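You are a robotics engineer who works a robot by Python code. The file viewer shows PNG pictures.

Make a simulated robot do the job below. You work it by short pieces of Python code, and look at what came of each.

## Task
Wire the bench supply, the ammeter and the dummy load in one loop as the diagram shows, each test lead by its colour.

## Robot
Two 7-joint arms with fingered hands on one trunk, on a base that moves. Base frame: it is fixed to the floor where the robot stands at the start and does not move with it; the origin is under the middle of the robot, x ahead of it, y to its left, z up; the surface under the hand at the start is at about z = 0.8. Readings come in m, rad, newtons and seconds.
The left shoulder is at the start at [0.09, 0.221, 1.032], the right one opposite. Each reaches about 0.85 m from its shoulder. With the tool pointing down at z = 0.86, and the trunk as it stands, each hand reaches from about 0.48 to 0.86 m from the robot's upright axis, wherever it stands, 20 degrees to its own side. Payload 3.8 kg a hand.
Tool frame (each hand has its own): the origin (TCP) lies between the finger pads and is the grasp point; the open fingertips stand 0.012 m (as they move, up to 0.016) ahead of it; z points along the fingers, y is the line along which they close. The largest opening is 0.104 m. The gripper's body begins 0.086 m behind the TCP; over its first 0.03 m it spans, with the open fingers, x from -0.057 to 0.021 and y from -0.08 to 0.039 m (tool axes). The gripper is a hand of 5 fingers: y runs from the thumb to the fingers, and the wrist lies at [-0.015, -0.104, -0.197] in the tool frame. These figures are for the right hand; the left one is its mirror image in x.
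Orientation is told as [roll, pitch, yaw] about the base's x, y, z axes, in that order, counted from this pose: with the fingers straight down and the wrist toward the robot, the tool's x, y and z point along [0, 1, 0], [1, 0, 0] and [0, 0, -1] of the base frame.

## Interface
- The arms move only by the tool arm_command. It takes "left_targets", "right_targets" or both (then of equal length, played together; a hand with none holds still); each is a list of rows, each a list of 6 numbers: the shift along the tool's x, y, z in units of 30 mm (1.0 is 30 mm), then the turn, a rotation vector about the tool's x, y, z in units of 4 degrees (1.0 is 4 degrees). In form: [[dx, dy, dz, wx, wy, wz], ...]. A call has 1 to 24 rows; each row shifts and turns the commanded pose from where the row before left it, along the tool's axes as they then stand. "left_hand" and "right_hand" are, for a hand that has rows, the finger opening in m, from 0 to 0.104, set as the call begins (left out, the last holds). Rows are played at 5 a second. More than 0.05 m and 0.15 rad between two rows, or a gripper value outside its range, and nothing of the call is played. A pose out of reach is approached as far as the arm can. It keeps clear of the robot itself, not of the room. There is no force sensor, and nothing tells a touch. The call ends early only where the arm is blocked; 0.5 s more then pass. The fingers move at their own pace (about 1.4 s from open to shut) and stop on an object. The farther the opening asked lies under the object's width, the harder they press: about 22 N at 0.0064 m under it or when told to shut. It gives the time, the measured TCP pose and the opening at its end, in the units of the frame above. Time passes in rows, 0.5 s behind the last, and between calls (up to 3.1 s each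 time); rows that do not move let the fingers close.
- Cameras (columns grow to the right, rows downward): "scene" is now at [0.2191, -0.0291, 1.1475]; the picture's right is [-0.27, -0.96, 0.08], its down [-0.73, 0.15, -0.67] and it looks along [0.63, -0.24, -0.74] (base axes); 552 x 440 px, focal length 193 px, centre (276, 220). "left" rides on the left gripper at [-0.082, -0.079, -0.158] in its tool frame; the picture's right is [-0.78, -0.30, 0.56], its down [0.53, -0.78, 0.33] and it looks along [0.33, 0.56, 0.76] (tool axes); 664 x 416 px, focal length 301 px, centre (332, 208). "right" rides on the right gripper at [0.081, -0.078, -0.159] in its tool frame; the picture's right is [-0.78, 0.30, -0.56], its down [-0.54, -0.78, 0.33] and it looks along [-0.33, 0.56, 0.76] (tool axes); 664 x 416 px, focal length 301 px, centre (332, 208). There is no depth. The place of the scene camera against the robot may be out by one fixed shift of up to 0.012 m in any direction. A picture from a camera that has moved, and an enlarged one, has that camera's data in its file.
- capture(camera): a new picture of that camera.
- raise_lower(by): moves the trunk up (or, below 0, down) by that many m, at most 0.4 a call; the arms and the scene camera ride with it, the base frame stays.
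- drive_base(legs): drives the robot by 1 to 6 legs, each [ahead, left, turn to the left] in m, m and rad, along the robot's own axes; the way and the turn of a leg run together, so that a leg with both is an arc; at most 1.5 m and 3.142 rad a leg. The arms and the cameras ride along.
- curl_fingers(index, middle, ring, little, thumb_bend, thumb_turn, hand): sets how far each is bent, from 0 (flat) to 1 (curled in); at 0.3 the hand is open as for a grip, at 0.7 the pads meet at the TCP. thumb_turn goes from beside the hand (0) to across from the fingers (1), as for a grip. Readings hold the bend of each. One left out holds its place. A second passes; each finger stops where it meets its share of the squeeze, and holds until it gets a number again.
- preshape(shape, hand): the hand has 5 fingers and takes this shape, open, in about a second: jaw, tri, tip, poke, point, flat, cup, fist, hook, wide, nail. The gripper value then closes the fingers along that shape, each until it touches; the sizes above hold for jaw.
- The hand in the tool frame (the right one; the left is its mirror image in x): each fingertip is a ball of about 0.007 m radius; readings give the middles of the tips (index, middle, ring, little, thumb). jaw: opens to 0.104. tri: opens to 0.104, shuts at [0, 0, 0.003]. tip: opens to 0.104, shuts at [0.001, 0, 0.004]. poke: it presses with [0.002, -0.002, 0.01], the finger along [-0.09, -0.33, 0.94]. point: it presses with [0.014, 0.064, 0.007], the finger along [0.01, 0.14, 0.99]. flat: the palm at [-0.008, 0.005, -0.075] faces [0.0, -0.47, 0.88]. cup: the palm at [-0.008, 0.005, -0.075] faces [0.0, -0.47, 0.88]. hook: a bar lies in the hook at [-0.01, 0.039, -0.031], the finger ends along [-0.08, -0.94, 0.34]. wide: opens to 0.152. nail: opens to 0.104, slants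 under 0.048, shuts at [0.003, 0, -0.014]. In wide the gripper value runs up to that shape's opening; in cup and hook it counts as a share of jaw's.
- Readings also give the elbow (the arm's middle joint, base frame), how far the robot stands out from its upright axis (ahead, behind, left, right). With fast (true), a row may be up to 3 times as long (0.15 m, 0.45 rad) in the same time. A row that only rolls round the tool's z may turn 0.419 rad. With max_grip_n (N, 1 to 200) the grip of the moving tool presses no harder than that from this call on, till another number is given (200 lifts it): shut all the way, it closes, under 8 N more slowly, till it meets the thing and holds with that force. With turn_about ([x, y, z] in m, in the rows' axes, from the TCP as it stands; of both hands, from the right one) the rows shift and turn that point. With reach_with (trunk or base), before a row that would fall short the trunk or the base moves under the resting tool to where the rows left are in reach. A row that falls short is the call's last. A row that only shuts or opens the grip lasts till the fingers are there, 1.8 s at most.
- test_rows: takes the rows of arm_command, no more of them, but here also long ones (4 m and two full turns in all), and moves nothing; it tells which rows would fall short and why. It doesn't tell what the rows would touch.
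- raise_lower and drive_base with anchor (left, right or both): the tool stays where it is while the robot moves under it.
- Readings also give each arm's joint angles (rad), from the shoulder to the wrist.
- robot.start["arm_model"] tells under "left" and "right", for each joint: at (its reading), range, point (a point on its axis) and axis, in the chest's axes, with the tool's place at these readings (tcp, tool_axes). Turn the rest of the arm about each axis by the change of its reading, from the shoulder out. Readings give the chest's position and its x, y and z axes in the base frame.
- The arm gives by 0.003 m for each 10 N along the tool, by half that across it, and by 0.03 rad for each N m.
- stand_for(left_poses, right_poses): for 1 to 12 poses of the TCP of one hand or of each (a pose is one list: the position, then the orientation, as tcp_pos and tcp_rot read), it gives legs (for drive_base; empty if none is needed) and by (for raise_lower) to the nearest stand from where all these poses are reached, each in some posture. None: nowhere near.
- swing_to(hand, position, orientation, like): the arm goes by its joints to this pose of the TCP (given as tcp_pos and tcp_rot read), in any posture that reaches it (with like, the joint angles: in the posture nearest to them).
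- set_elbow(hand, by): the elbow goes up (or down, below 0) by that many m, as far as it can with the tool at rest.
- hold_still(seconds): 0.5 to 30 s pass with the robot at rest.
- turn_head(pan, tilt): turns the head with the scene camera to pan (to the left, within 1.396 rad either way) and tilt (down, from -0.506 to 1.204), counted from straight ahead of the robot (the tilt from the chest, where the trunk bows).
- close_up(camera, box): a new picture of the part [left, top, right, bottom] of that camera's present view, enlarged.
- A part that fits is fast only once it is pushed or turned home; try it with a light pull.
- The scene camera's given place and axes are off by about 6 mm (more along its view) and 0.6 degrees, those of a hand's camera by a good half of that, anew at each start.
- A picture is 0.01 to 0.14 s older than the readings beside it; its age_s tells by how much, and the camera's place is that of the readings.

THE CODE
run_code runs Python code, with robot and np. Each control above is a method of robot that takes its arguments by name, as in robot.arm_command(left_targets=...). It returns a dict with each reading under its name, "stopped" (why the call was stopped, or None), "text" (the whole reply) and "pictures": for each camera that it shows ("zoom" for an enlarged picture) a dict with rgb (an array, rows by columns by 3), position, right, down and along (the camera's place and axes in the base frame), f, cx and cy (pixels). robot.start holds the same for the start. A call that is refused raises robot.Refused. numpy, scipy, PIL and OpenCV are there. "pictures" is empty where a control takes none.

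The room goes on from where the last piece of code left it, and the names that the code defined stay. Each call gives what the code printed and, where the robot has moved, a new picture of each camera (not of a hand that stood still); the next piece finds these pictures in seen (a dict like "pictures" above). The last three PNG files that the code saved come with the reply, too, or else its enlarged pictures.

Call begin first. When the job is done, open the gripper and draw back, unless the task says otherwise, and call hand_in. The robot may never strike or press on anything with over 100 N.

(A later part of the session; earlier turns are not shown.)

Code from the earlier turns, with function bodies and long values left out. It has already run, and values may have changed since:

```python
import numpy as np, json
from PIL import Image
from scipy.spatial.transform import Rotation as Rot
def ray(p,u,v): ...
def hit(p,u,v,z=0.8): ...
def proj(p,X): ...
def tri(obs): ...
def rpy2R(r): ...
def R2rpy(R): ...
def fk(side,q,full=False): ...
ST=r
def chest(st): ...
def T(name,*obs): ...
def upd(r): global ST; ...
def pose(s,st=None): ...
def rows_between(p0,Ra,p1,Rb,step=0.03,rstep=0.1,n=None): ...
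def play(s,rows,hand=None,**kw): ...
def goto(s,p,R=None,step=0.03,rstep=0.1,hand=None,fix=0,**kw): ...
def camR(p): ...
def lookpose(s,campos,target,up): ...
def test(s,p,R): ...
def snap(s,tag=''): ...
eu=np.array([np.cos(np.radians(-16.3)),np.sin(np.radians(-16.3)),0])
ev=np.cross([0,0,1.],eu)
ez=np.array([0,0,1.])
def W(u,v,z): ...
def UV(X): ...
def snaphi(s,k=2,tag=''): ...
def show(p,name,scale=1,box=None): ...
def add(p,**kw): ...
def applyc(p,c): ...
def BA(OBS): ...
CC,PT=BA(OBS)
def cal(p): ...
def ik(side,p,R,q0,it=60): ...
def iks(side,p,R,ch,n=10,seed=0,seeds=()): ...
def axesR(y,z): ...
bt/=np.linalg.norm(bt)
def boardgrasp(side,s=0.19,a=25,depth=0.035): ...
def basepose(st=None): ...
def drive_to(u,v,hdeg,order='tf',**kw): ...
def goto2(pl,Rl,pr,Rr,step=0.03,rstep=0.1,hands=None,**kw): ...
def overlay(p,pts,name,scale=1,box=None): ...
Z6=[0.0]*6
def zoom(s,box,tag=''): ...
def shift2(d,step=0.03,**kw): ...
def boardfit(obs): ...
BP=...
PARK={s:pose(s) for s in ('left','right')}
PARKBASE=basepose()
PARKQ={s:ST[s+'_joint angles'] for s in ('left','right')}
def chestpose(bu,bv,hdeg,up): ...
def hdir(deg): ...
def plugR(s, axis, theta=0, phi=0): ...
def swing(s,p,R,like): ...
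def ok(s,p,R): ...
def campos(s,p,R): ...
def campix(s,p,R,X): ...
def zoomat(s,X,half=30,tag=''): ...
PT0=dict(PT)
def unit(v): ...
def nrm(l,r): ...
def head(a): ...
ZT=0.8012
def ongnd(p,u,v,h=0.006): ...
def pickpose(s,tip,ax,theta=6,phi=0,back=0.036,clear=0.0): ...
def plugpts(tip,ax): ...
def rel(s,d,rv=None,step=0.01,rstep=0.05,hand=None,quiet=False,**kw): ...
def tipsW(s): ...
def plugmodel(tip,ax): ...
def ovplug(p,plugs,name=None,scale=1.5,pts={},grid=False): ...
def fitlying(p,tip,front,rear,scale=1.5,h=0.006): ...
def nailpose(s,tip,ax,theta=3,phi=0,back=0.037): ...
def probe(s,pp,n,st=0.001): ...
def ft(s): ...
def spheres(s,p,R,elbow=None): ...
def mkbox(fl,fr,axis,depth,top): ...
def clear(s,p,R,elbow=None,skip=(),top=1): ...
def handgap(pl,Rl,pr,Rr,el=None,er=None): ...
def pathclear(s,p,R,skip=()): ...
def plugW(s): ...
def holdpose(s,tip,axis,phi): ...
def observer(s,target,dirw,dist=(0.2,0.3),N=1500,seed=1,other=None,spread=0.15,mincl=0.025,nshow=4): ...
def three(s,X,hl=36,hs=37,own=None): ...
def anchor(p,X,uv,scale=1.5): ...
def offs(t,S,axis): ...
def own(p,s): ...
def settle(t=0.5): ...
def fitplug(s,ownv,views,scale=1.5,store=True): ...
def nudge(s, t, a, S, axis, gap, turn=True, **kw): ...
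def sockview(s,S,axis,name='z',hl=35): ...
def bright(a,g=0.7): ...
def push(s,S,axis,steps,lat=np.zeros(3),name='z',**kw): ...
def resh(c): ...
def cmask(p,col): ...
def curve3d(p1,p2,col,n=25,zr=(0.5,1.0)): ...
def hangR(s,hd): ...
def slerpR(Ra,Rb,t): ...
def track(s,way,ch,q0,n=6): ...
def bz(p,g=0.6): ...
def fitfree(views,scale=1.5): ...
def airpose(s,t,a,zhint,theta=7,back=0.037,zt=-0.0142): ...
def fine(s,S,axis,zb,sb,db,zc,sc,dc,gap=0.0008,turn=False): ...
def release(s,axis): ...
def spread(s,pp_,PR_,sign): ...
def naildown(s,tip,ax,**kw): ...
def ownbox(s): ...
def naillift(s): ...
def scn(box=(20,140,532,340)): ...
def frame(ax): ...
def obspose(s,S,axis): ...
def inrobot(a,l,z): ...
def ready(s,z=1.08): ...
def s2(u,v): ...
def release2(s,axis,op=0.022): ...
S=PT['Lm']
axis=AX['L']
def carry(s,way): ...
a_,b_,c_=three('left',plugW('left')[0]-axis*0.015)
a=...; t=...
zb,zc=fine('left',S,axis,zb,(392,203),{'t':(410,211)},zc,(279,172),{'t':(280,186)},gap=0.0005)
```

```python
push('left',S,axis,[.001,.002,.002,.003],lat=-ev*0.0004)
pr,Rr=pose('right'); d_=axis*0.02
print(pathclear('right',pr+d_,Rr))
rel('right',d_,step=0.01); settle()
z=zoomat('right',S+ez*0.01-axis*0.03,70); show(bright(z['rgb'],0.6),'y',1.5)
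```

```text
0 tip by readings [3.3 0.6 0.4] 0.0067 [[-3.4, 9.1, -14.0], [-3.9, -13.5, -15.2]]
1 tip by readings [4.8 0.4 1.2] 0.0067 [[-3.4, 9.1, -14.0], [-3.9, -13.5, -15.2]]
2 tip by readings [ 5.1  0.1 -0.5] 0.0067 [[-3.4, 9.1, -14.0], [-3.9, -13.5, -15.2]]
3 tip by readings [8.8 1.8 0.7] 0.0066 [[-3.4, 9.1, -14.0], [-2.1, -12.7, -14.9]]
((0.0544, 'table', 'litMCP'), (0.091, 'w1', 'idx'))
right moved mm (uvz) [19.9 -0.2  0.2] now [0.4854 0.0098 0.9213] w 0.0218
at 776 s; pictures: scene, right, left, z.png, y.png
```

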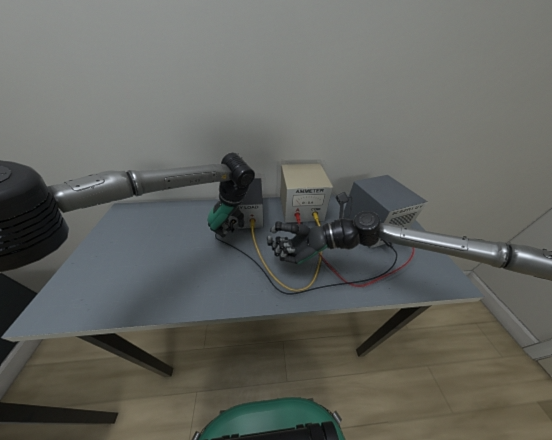

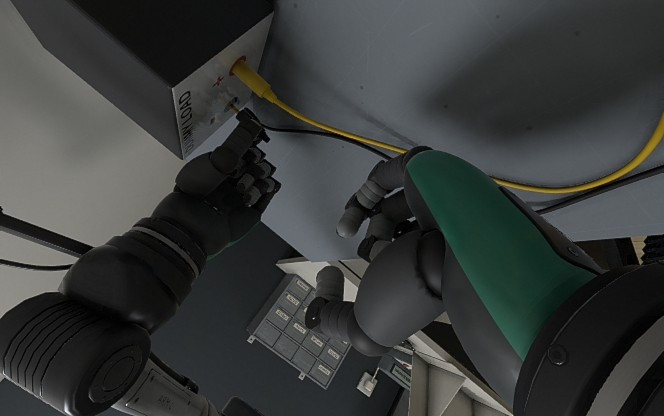

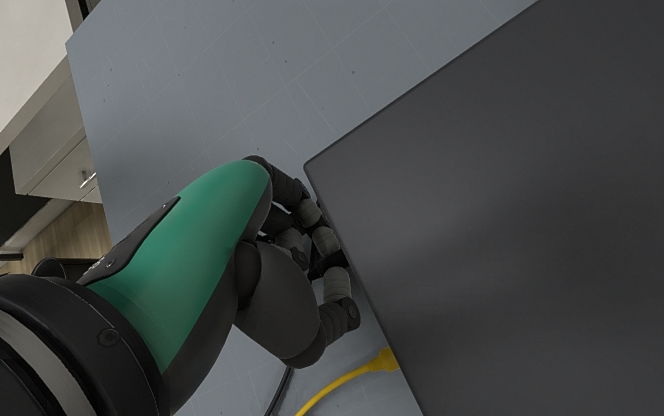

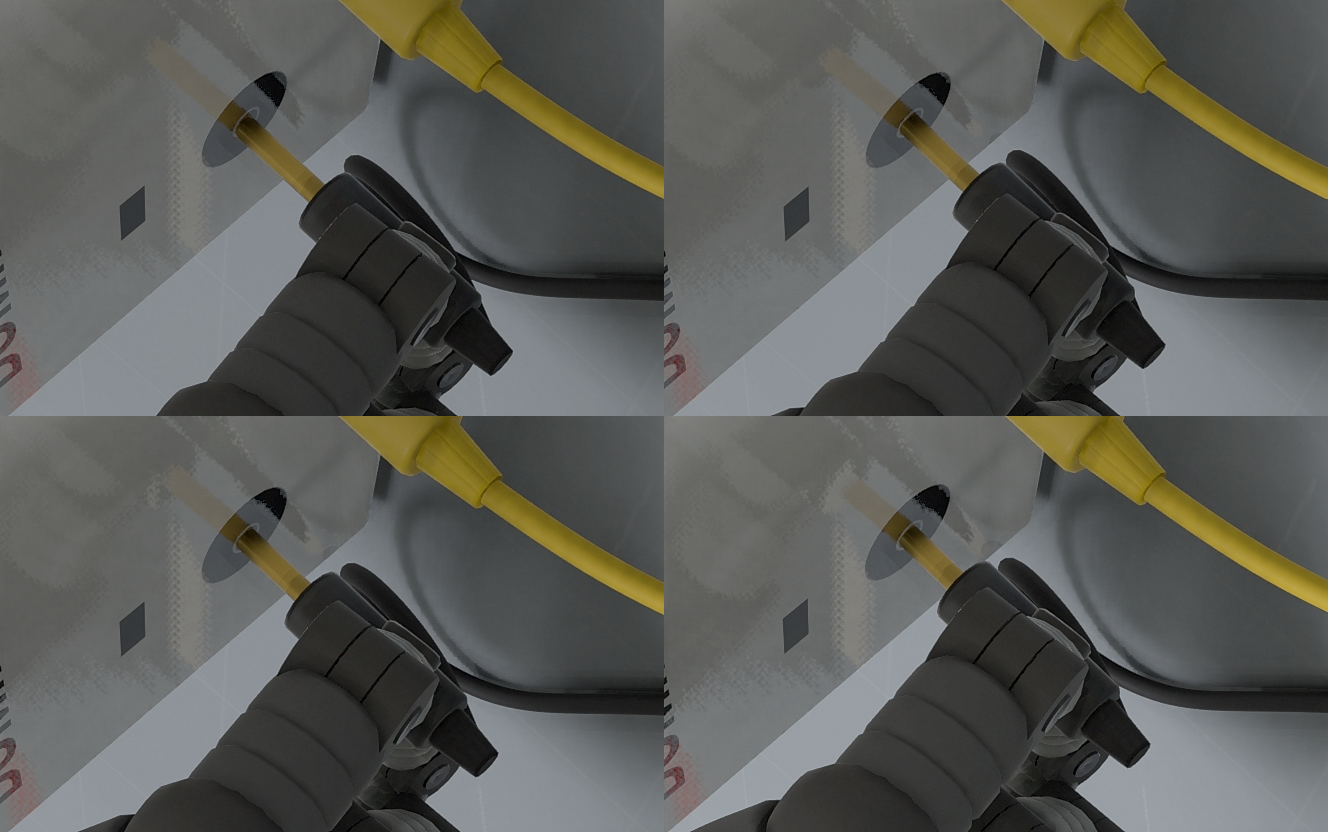

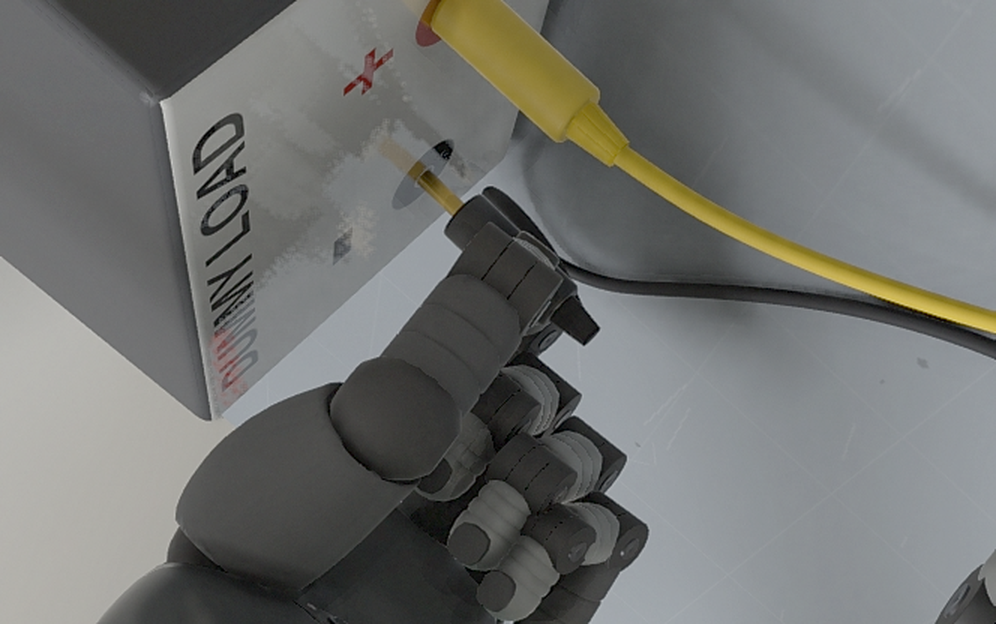

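```python
r=play('left',[Z6]*4,hand=0.0,max_grip_n=13); print(r['left_width'],ft('left'))
push('left',S,axis,[.002,.003,.003,.003,.002,.002])
```

```text
0.006 [[-4.2, 8.9, -13.5], [9.2, -2.9, -57.4], [-2.2, -12.1, -16.6]]
0 tip by readings [ 9.2 -0.2  0.8] 0.006 [[-4.2, 8.9, -13.5], [-2.2, -12.1, -16.6]]
1 tip by readings [12.7 -0.2  0.4] 0.006 [[-4.2, 8.9, -13.5], [-2.2, -12.1, -16.6]]
2 tip by readings [15.1  1.9 -0.7] 0.006 [[-4.2, 8.9, -13.5], [-2.2, -12.1, -16.6]]
3 tip by readings [16.5  0.  -0.8] 0.006 [[-4.2, 8.9, -13.5], [-2.2, -12.1, -16.6]]
4 tip by readings [19.   0.8 -0.6] 0.006 [[-4.2, 8.9, -13.5], [-0.9, -11.8, -16.2]]
5 tip by readings [20.8 -0.4 -1.8] 0.006 [[-4.2, 8.9, -13.5], [-0.9, -11.8, -16.2]]
at 782 s; pictures: scene, left, z.png
```

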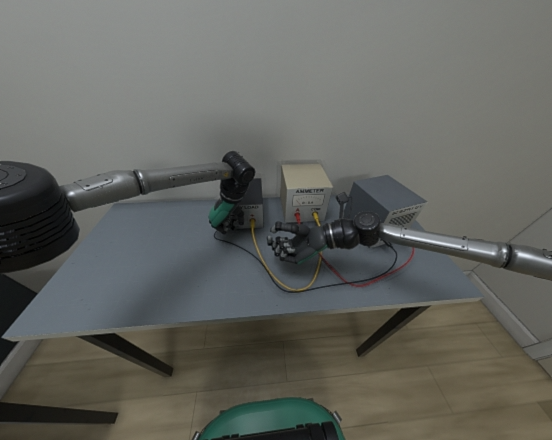

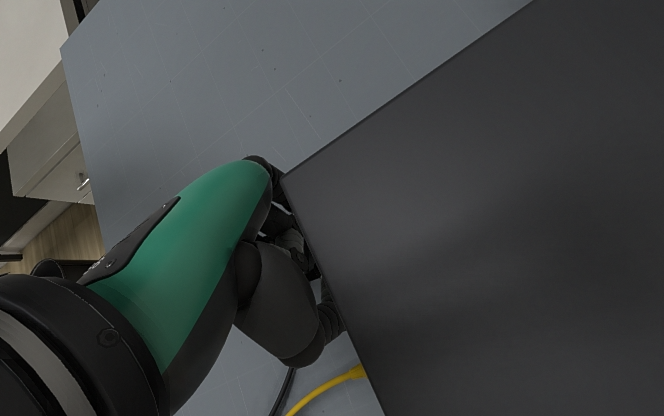

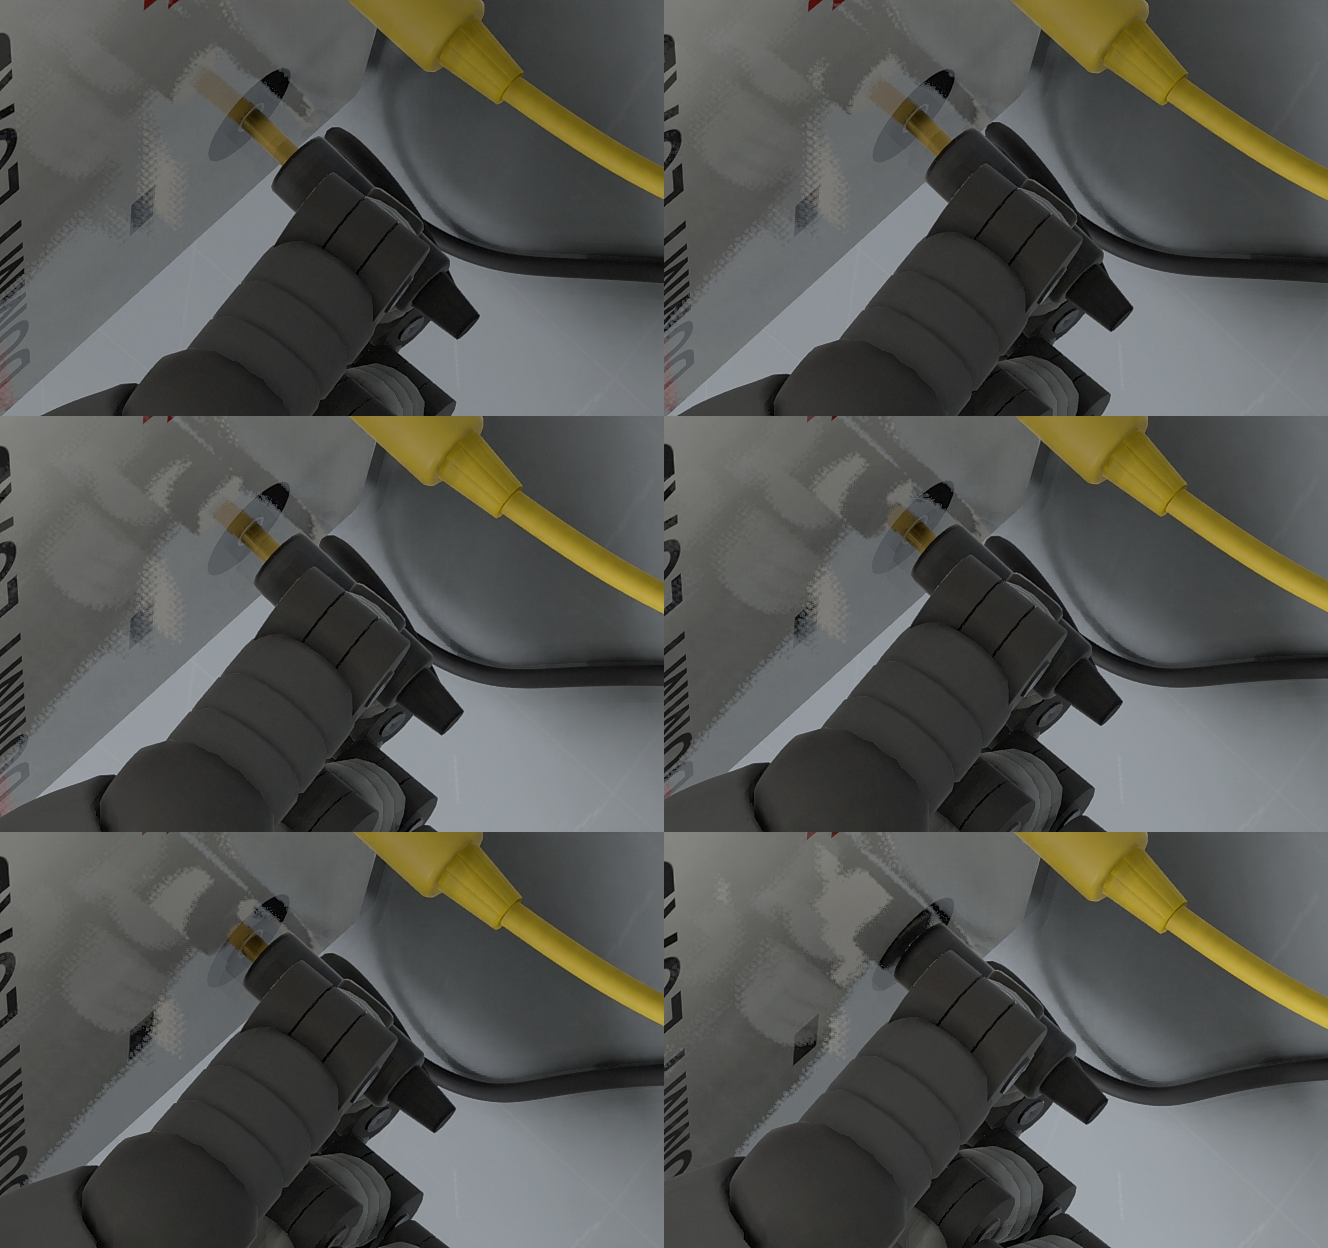

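```python
push('left',S,axis,[.0015,.0015,.001,-.0065,.0055,-.002])
```

```text
0 tip by readings [21.2 -0.1 -2. ] 0.006 [[-4.2, 8.9, -13.5], [-0.9, -11.8, -16.2]]
1 tip by readings [23.3  0.3 -1.7] 0.006 [[-4.2, 8.9, -13.5], [-0.9, -11.8, -16.2]]
2 tip by readings [23.9  1.1 -0.6] 0.006 [[-4.2, 8.9, -13.5], [-0.9, -11.8, -16.2]]
3 tip by readings [23.4  1.  -0.7] 0.0059 [[-4.2, 8.9, -13.5], [-2.0, -11.8, -16.1]]
4 tip by readings [22.9  0.  -1.1] 0.0059 [[-4.2, 8.9, -13.5], [-1.3, -12.3, -16.0]]
5 tip by readings [22.8  0.1 -1. ] 0.0059 [[-4.2, 8.9, -13.5], [-1.3, -12.3, -16.0]]
at 786 s; pictures: scene, z.png
```

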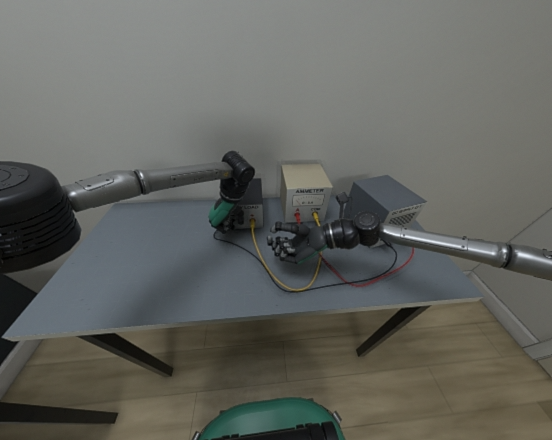

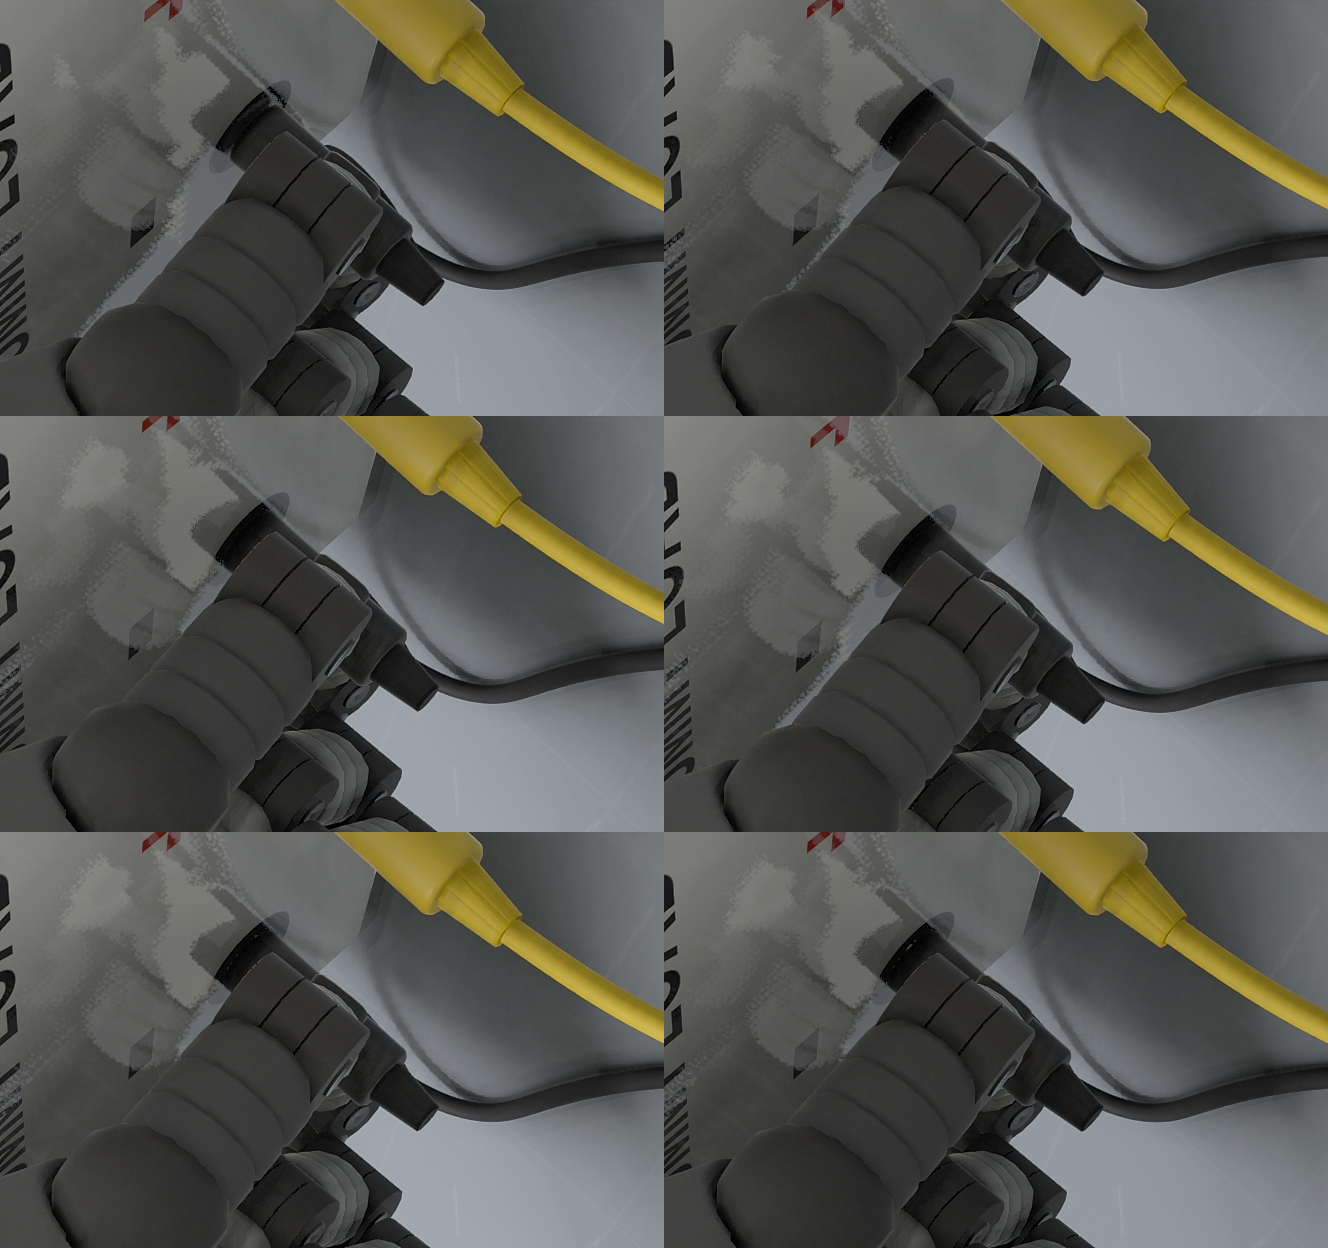

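```python
play('left',[Z6]*5,hand=0.022); p,R=pose('left')
rel('left',-axis*0.006,step=0.003,quiet=True)
rel('left',-R[:,2]*0.035-axis*0.006,step=0.006)
z=zoomat('right',S-axis*0.03,70); show(bright(z['rgb'],0.6),'za',1.5)
z2=zoomat('scene',S-axis*0.03,37); show(bright(z2['rgb'],0.7),'zb',1.3)
```

```text
left moved mm (uvz) [-8.6 11.  35.2] now [0.5963 0.113  0.8632] w 0.0227
at 790 s; pictures: scene, left, za.png, zb.png
```

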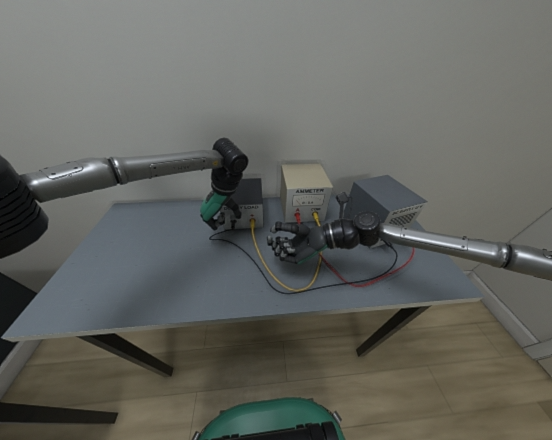

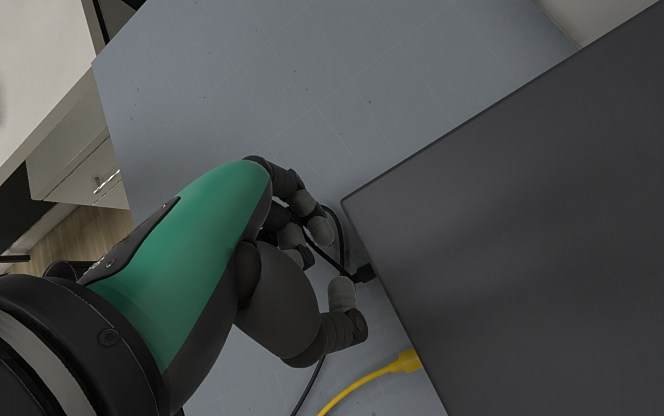

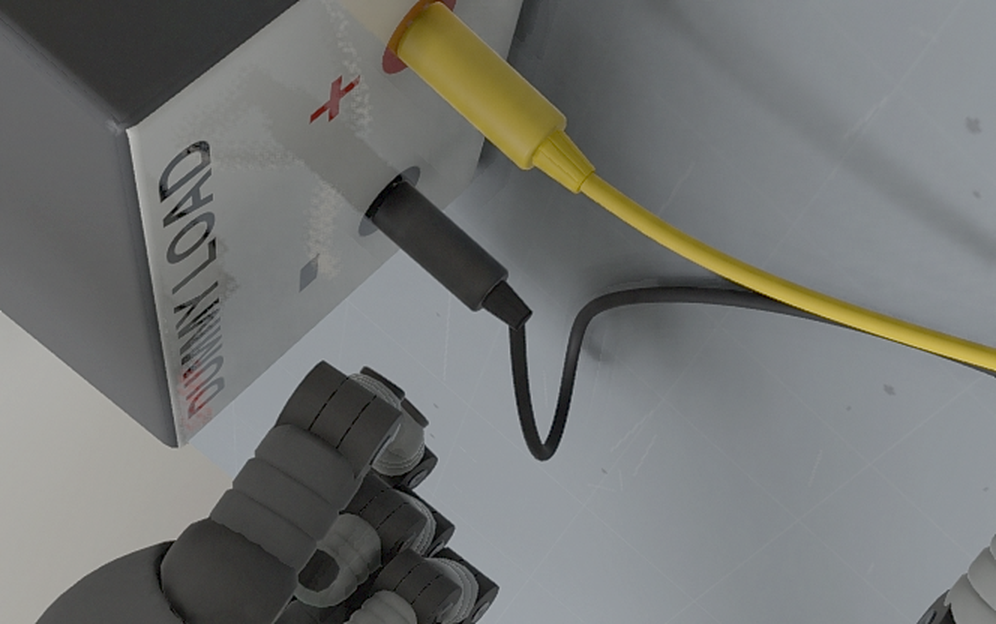

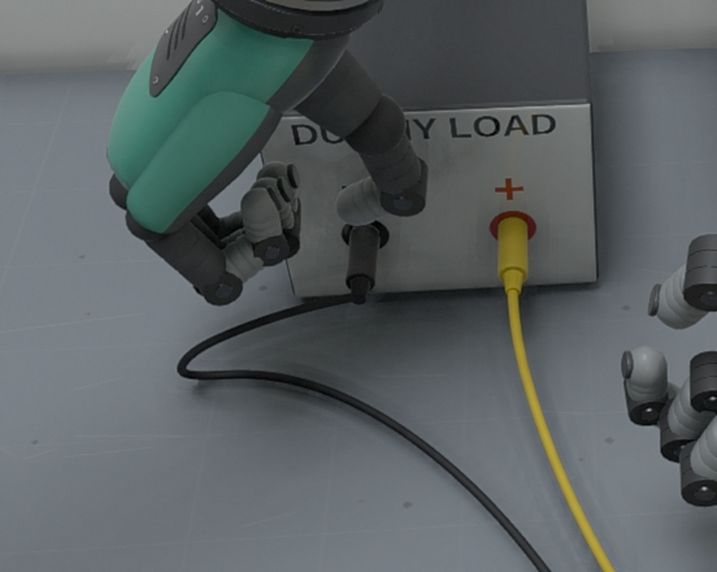

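```python
rel('left',ez*0.05-axis*0.05+ev*0.03,step=0.015)
rel('right',ez*0.09-eu*0.05-ev*0.06,step=0.025)
ready('right'); ready('left')
z=zoomat('scene',W(0.50,-0.08,ZT),105)
zc_=cal(z); im=Image.fromarray(z['rgb']).resize((z['rgb'].shape[1]*2,z['rgb'].shape[0]*2),Image.LANCZOS)
from PIL import ImageDraw
dr=ImageDraw.Draw(im)
for d,col in ((0,'cyan'),(0.035,'magenta')):
    pts=[tuple(proj(zc_,W(u-d,v,ZT))*2) for u,v in ((0.589,-0.169),(0.589,0.25),(0.397,0.25),(0.397,-0.169),(0.589,-0.169))]; dr.line(pts,fill=col,width=1)
im.save('z.png')
print({k:UV(PT0[k]) for k in PT0 if k[0] in 'bf'})
```

```text
left moved mm (uvz) [-50.4  32.4  47.8] now [0.5459 0.1454 0.911 ] w 0.0226
right moved mm (uvz) [-50.5 -58.8  91.3] now [ 0.4359 -0.0485  1.0118] w 0.0218
((0.1201, 'sup', 'litMCP'), (0.174, 'w3', 'thb')) every row is in reach
right fingertips at the last pose, as 
right at [ 0.3712 -0.3521  1.0783] rpy [ 10.3  15.4 -52.3] err mm [ 1.1 -0.1 -1.7] deg 0.53 w 0.0218
((0.0897, 'load', 'thb'), (0.248, 'w3', 'cam')) every row is in reach
left fingertips at the last pose, as n
left at [0.5349 0.1623 1.082 ] rpy [-9.7 14.7 17.5] err mm [ 1.6 -0.5  2. ] deg 0.37 w 0.0226
{'bBL': array([0.5897, 0.2501, 0.8106]), 'bBR': array([ 0.5885, -0.169 ,  0.8077]), 'bTR': array([ 0.438 , -0.1692,  1.066 ]), 'fFL': array([0.3977, 0.2448, 0.8096]), 'fFR': array([ 0.3971, -0.1692,  0.8029]), 'bTL': array([0.4386, 0.2508, 1.0674])}
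at 800 s; pictures: scene, right, left, z.png
```

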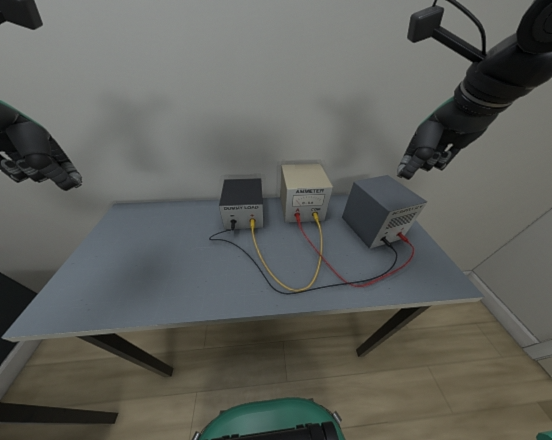

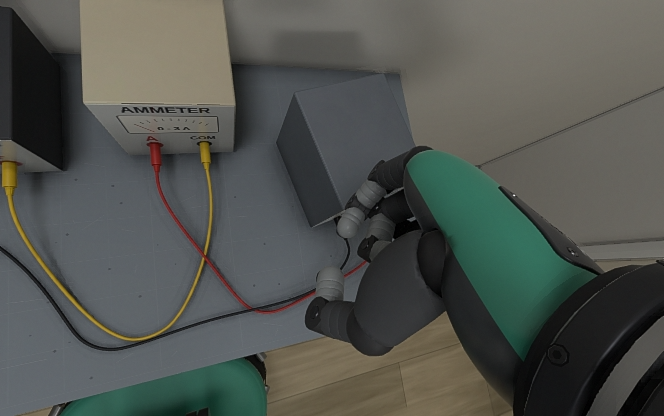

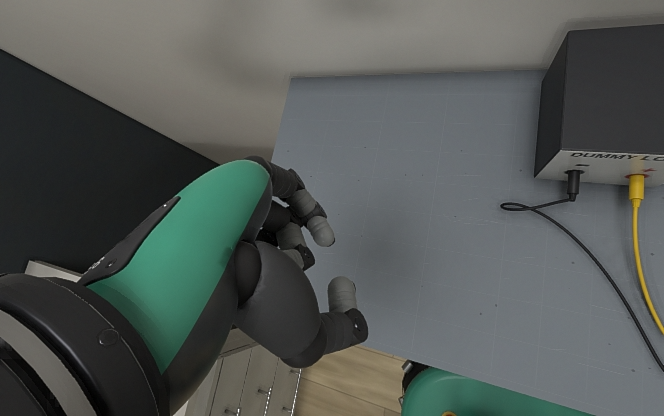

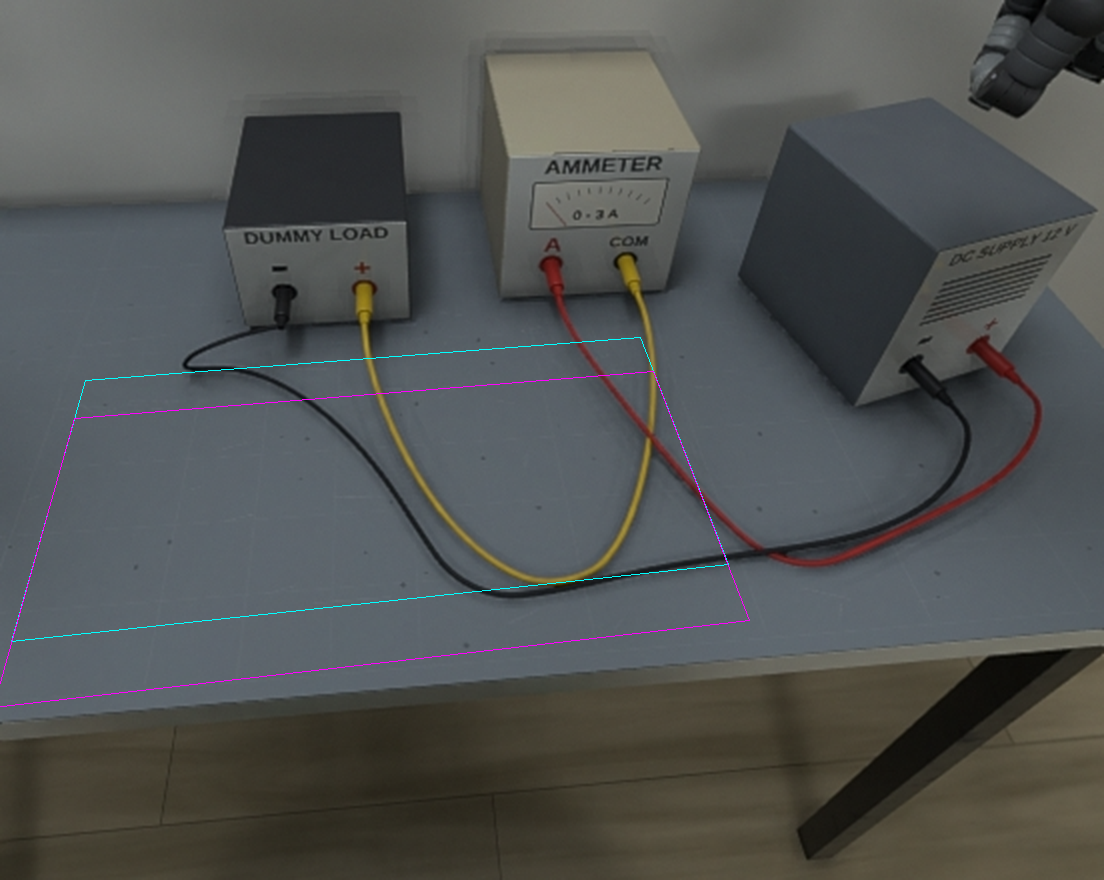

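```python
drive_to(-0.33,0.02,-1.2)
print(PARKBASE,PARKQ,{s:(UV(PARK[s][0]),np.round(UV(PARK[s][1][:,2]),2)) for s in PARK})
print({k:UV(v) for k,v in BP.items()})
def frombase(p,R,b0,b1):
    # the same pose against the robot, when the base stands at b1 instead of b0
    Rz=Rot.from_euler('z',b1[2]-b0[2],degrees=True).as_matrix(); return W(b1[0],b1[1],0)+Rz@(p-W(b0[0],b0[1],0)),Rz@R
HI={}
for s in ('left','right'):
    p,R=PARK[s]; ph=p-R[:,2]*0.10+ez*0.22-hdir(88.4)*0.06
    HI[s]=frombase(ph,R,PARKBASE,basepose())
    sol=iks(s,*HI[s],chest(ST),0,seeds=[np.array([1.16,1.1,-1.49,1.52,0.62,0.55,1.53])])
    print(s,UV(HI[s][0]),[(np.round(x[0],2).tolist(),round(x[1],2),x[2]) for x in sol],ST[s+'_joint angles'])
print(ST['trunk travel left (down, up)'])
```

```text
base [-0.3279  0.0171 -0.7168]
[-0.3847  0.1304 88.4354] {'left': [0.937, 1.002, -1.04, 1.269, 0.033, 0.667, 2.012], 'right': [0.892, 0.86, -1.012, 1.45, 0.023, 0.37, 1.929]} {'left': (array([-0.5982,  0.7639,  0.9232]), array([ 0.91,  0.18, -0.37])), 'right': (array([-0.2499,  0.756 ,  0.9204]), array([-0.9 ,  0.24, -0.36]))}
{'TL': array([0.4374, 0.2507, 1.0659]), 'TR': array([ 0.4374, -0.1693,  1.0659]), 'BL': array([0.589 , 0.2505, 0.807 ]), 'BR': array([ 0.589 , -0.1695,  0.807 ]), 'FL': array([0.397 , 0.2505, 0.806 ]), 'FR': array([ 0.397 , -0.1695,  0.806 ])}
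left [0.2227 0.3315 1.1802] [([1.6, 1.53, -1.29, 1.63, -0.16, 0.73, 2.68], np.float64(0.32), array([-0.2243,  0.5261,  1.137 ]))] [2.164, 1.285, -1.55, 2.072, -1.613, 1.689, -1.693]
right [ 0.2168 -0.1979  1.1768] [([1.99, 1.46, -1.71, 1.91, -0.18, 0.36, 2.73], np.float64(0.27), array([-0.2187, -0.4935,  1.1462]))] [1.92, 1.283, -1.29, 2.087, 1.489, -1.738, 1.456]
[-0.213, 0.243]
at 803 s; pictures: scene, right, left
```

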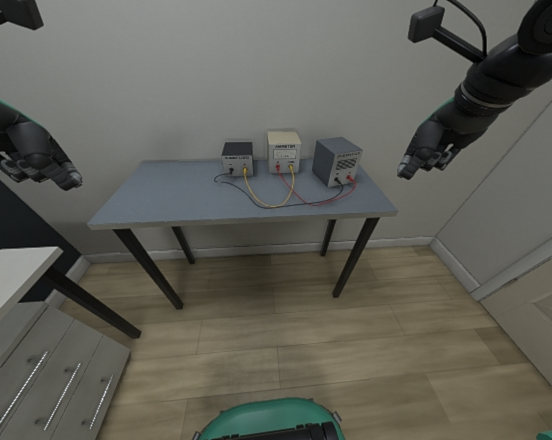

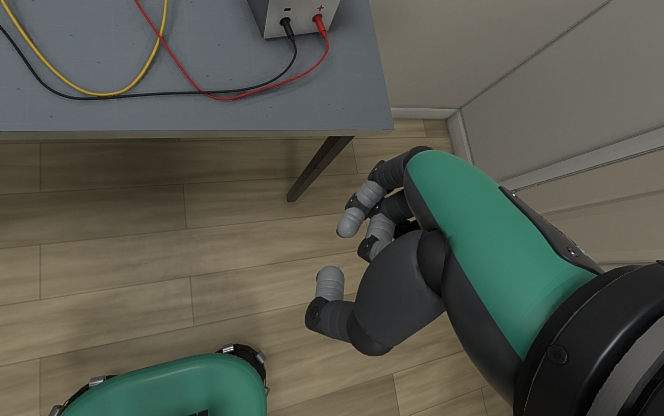

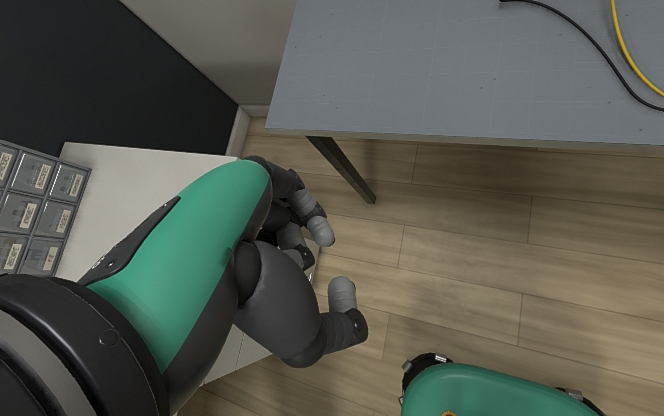

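```python
drive_to(-0.36,-0.15,-0.7)
for s in ('left','right'):
    upd(robot.preshape(shape='jaw',hand=s)); play(s,[Z6]*3,hand=0.05,max_grip_n=200)
for s in ('left','right'):
    p,R=PARK[s]; ph=p-R[:,2]*0.10+ez*0.16-hdir(88.4)*0.06
    HI[s]=frombase(ph,R,PARKBASE,basepose())
    swing(s,*HI[s],np.array([1.16,1.1,-1.49,1.52,0.3,0.55,2.2]))
print(ST['stands out'],ST['trunk travel left (down, up)'],ST['left_width'],ST['right_width'])
```

```text
base [-0.3619 -0.15   -0.6596]
ik [ 1.33  1.55 -1.19  1.67  0.02  0.7   2.43] 0.57 [-0.2625  0.3659  1.1321]
left [0.1895 0.1657 1.1187] [1.658, 1.557, -1.504, 1.67, 0.028, 0.703, 2.433] [-0.262   0.3642  1.1322]
ik [ 1.59  1.49 -1.44  1.93  0.05  0.36  2.4 ] 0.58 [-0.2554 -0.6575  1.1271]
right [ 0.1821 -0.3638  1.116 ] [1.752, 1.494, -1.595, 1.939, 0.066, 0.365, 2.396] [-0.2546 -0.6556  1.1282]
[0.605, 0.375, 0.565, 0.573] [-0.21, 0.246] 0.0502 0.0503
at 819 s; pictures: scene, right, left
```

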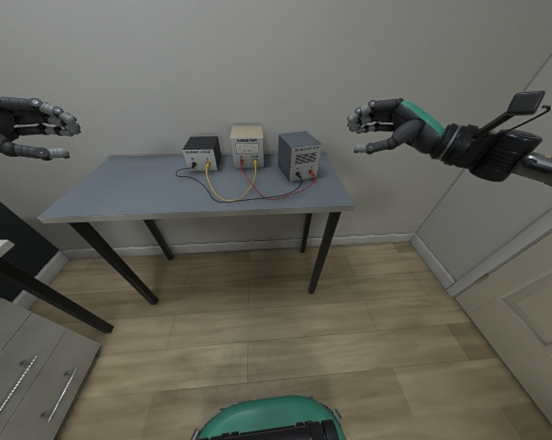

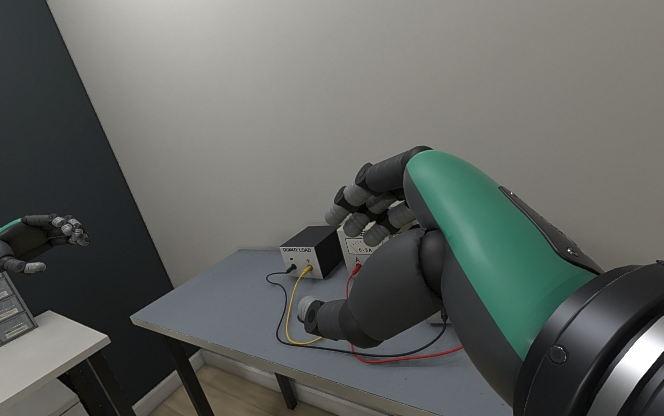

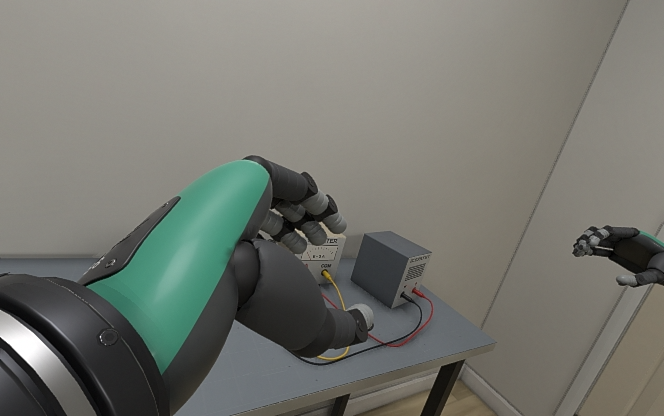

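```python
drive_to(-0.36,-0.15,88.4)
drive_to(-0.385,0.0,88.4)
upd(robot.turn_head(pan=0.05,tilt=0.45))
z=zoomat('scene',(PARK['left'][0]+PARK['right'][0])/2,110)
# board pose expected from the parked grasps
def kabsch(A,B):
    a,b=A.mean(0),B.mean(0); U,_,Vt=np.linalg.svd((A-a).T@(B-b)); D=np.diag([1,1,np.sign(np.linalg.det(Vt.T@U.T))]); R=Vt.T@D@U.T; return R,b-R@a
im=Image.fromarray(z['rgb']).resize((z['rgb'].shape[1]*2,z['rgb'].shape[0]*2),Image.LANCZOS); dr=ImageDraw.Draw(im)
for s in PARK:
    u,v=proj(cal(z),PARK[s][0])*2; dr.ellipse([u-4,v-4,u+4,v+4],outline='magenta')
im.save('z.png'); print({s:UV(boardgrasp(s)[0]) for s in PARK})
```

```text
base [-0.361  -0.1447 91.3002]
base [-0.3786  0.0036 88.6073]
{'left': array([0.4924, 0.2136, 0.9733]), 'right': array([ 0.4899, -0.135 ,  0.9707])}
at 827 s; pictures: scene, right, left, z.png
```

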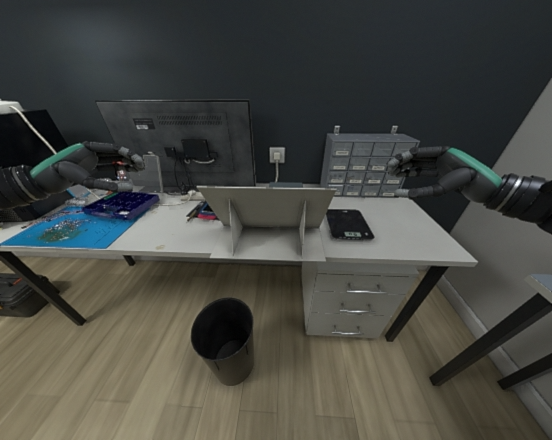

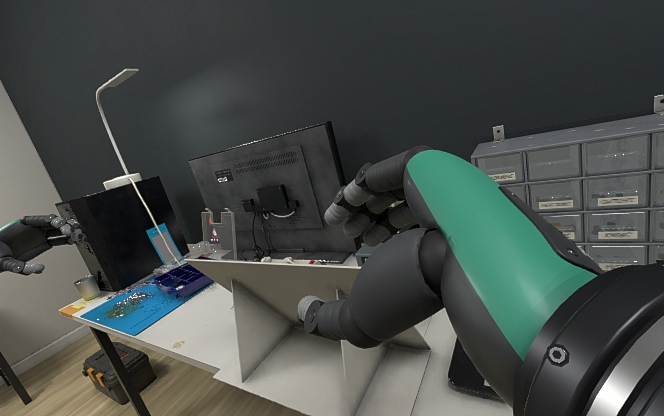

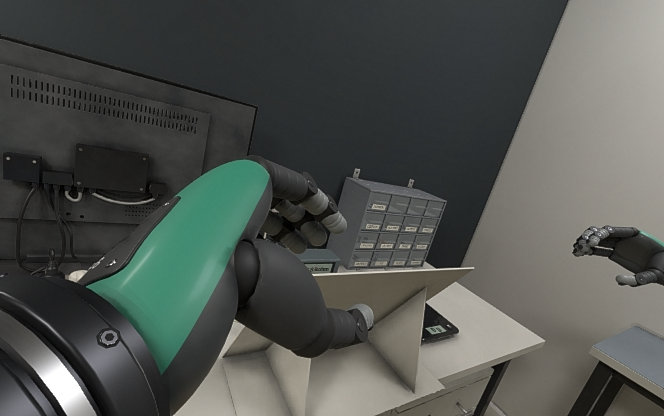

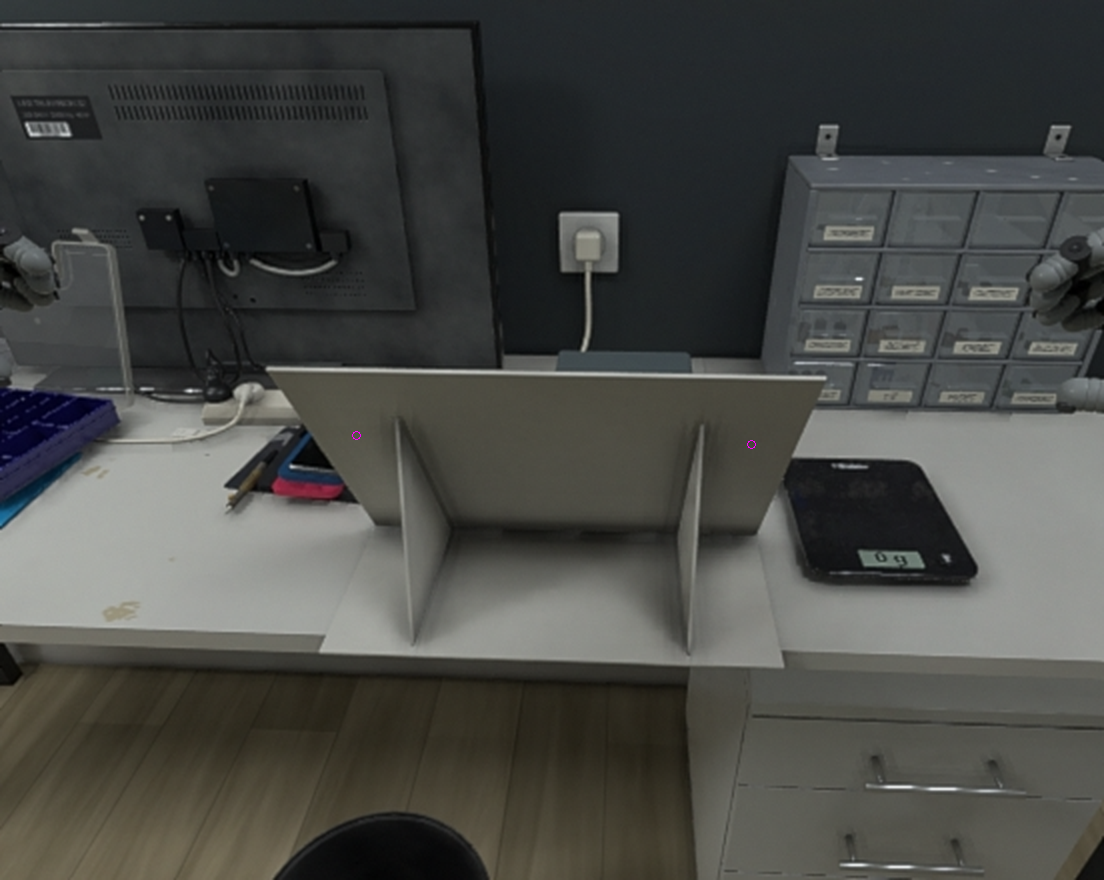

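```python
obs=[(z,'TL',268/2,368/2),(z,'TR',826/2,378/2),(z,'FL',320/2,651/2),(z,'FR',784/2,668/2),(z,'BL',375/2,525/2),(z,'BR',759/2,534/2)]
Pn,x_,mx=boardfit(obs); print({k:UV(v) for k,v in Pn.items()},mx,np.degrees(x_[3:]))
cb=(PT['bBL']+PT['bBR'])/2+bt*0.19; Rb=Rot.from_rotvec(x_[3:]).as_matrix()
for s in PARK:
    p,R=boardgrasp(s); p2=cb+x_[:3]+Rb@(p-cb); R2=Rb@R
    print(s,UV(p2),UV(PARK[s][0]),np.round(PARK[s][1].T@(p2-PARK[s][0])*1000,1),np.degrees(Rot.from_matrix(PARK[s][1].T@R2).as_rotvec()))
drive_to(*PARKBASE)
for s in PARK:
    p,R=PARK[s]; print(s,UV(pose(s)[0]),UV(p-R[:,2]*0.10+ez*0.16-hdir(88.4)*0.06),test(s,p-R[:,2]*0.10,R)[:40])
```

```text
{'TL': array([-0.6358,  0.7089,  1.0134]), 'TR': array([-0.2161,  0.694 ,  1.014 ]), 'BL': array([-0.6299,  0.8593,  0.7538]), 'BR': array([-0.2102,  0.8444,  0.7544]), 'FL': array([-0.6367,  0.6674,  0.7536]), 'FR': array([-0.217 ,  0.6525,  0.7542])} 0.8618654026571164 [-0.2054  0.1929 87.9669]
left [-0.5966  0.7622  0.9206] [-0.5982  0.7639  0.9232] [ 0.6 -2.8  2. ] [ 0.0502 -0.4531 -0.6493]
right [-0.2484  0.7473  0.9185] [-0.2499  0.756   0.9204] [ 1.8 -8.5 -2.8] [ 0.0156 -0.2023  0.5384]
base [-0.3878  0.126  88.4927]
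left [-0.6954  0.6741  1.1213] [-0.6909  0.6855  1.1202] every row is in reach
left fingertips at
right [-0.1634  0.6616  1.1175] [-0.1617  0.6718  1.1168] every row is in reach
right fingertips a
at 829 s; pictures: scene, right, left
```

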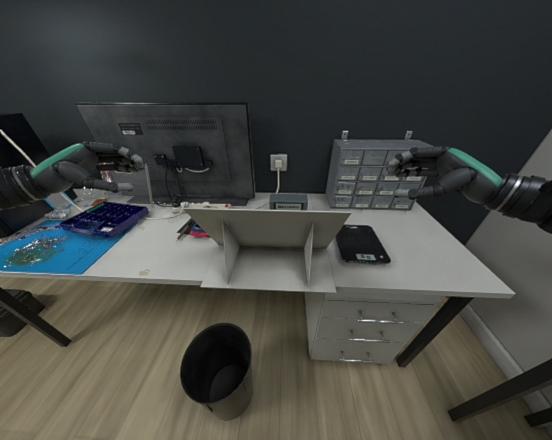

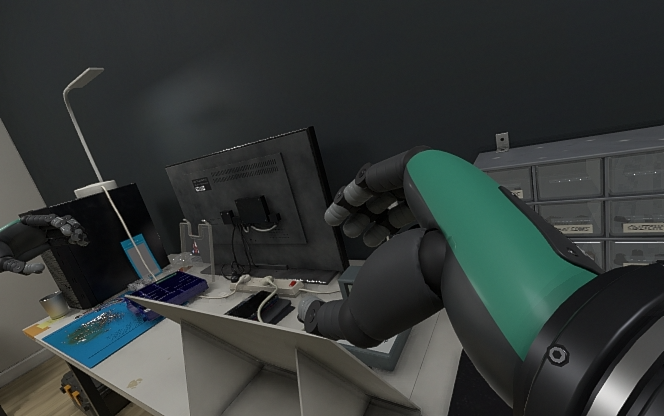

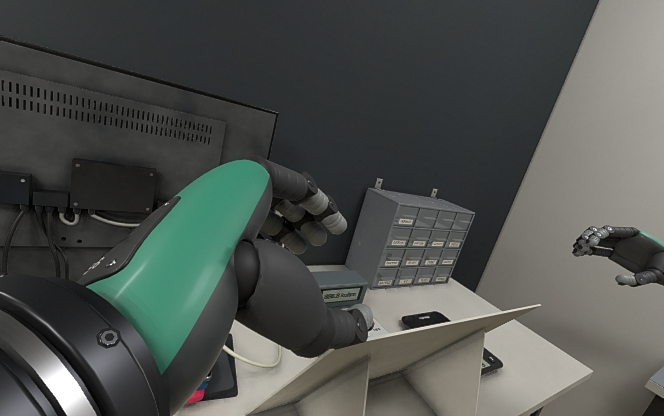

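```python
pre={s:(PARK[s][0]-PARK[s][1][:,2]*0.10,PARK[s][1]) for s in PARK}
goto2(*pre['left'],*pre['right'],step=0.02); settle()
print(ST['left_joint angles'],ST['right_joint angles'])
def drawboard(p,P,name,sc=2):
    im=Image.fromarray(p['rgb']).resize((p['rgb'].shape[1]*sc,p['rgb'].shape[0]*sc),Image.LANCZOS); dr=ImageDraw.Draw(im); q=cal(p)
    for k,X in P.items():
        if (X-q['position'])@q['along']>0.02:
            u,v=proj(q,X)*sc; dr.ellipse([u-5,v-5,u+5,v+5],outline='magenta'); dr.text((u+6,v+4),k,fill='magenta')
    im.save(name+'.png')
z=zoomat('scene',(PARK['left'][0]+PARK['right'][0])/2-ez*0.03,115); drawboard(z,Pn,'z')
```

```text
left uv [-0.6876  0.7481  0.9598] err mm (uvz) [ 1.6  2.6 -0.4] deg 0.48 w 0.0502
right uv [-0.1606  0.7357  0.9565] err mm (uvz) [-0.6  3.9 -0.3] deg 0.42 w 0.0503
[1.361, 1.204, -1.539, 1.244, 0.318, 0.84, 1.984] [1.34, 1.168, -1.524, 1.501, 0.468, 0.562, 1.785]
at 831 s; pictures: scene, right, left, z.png
```

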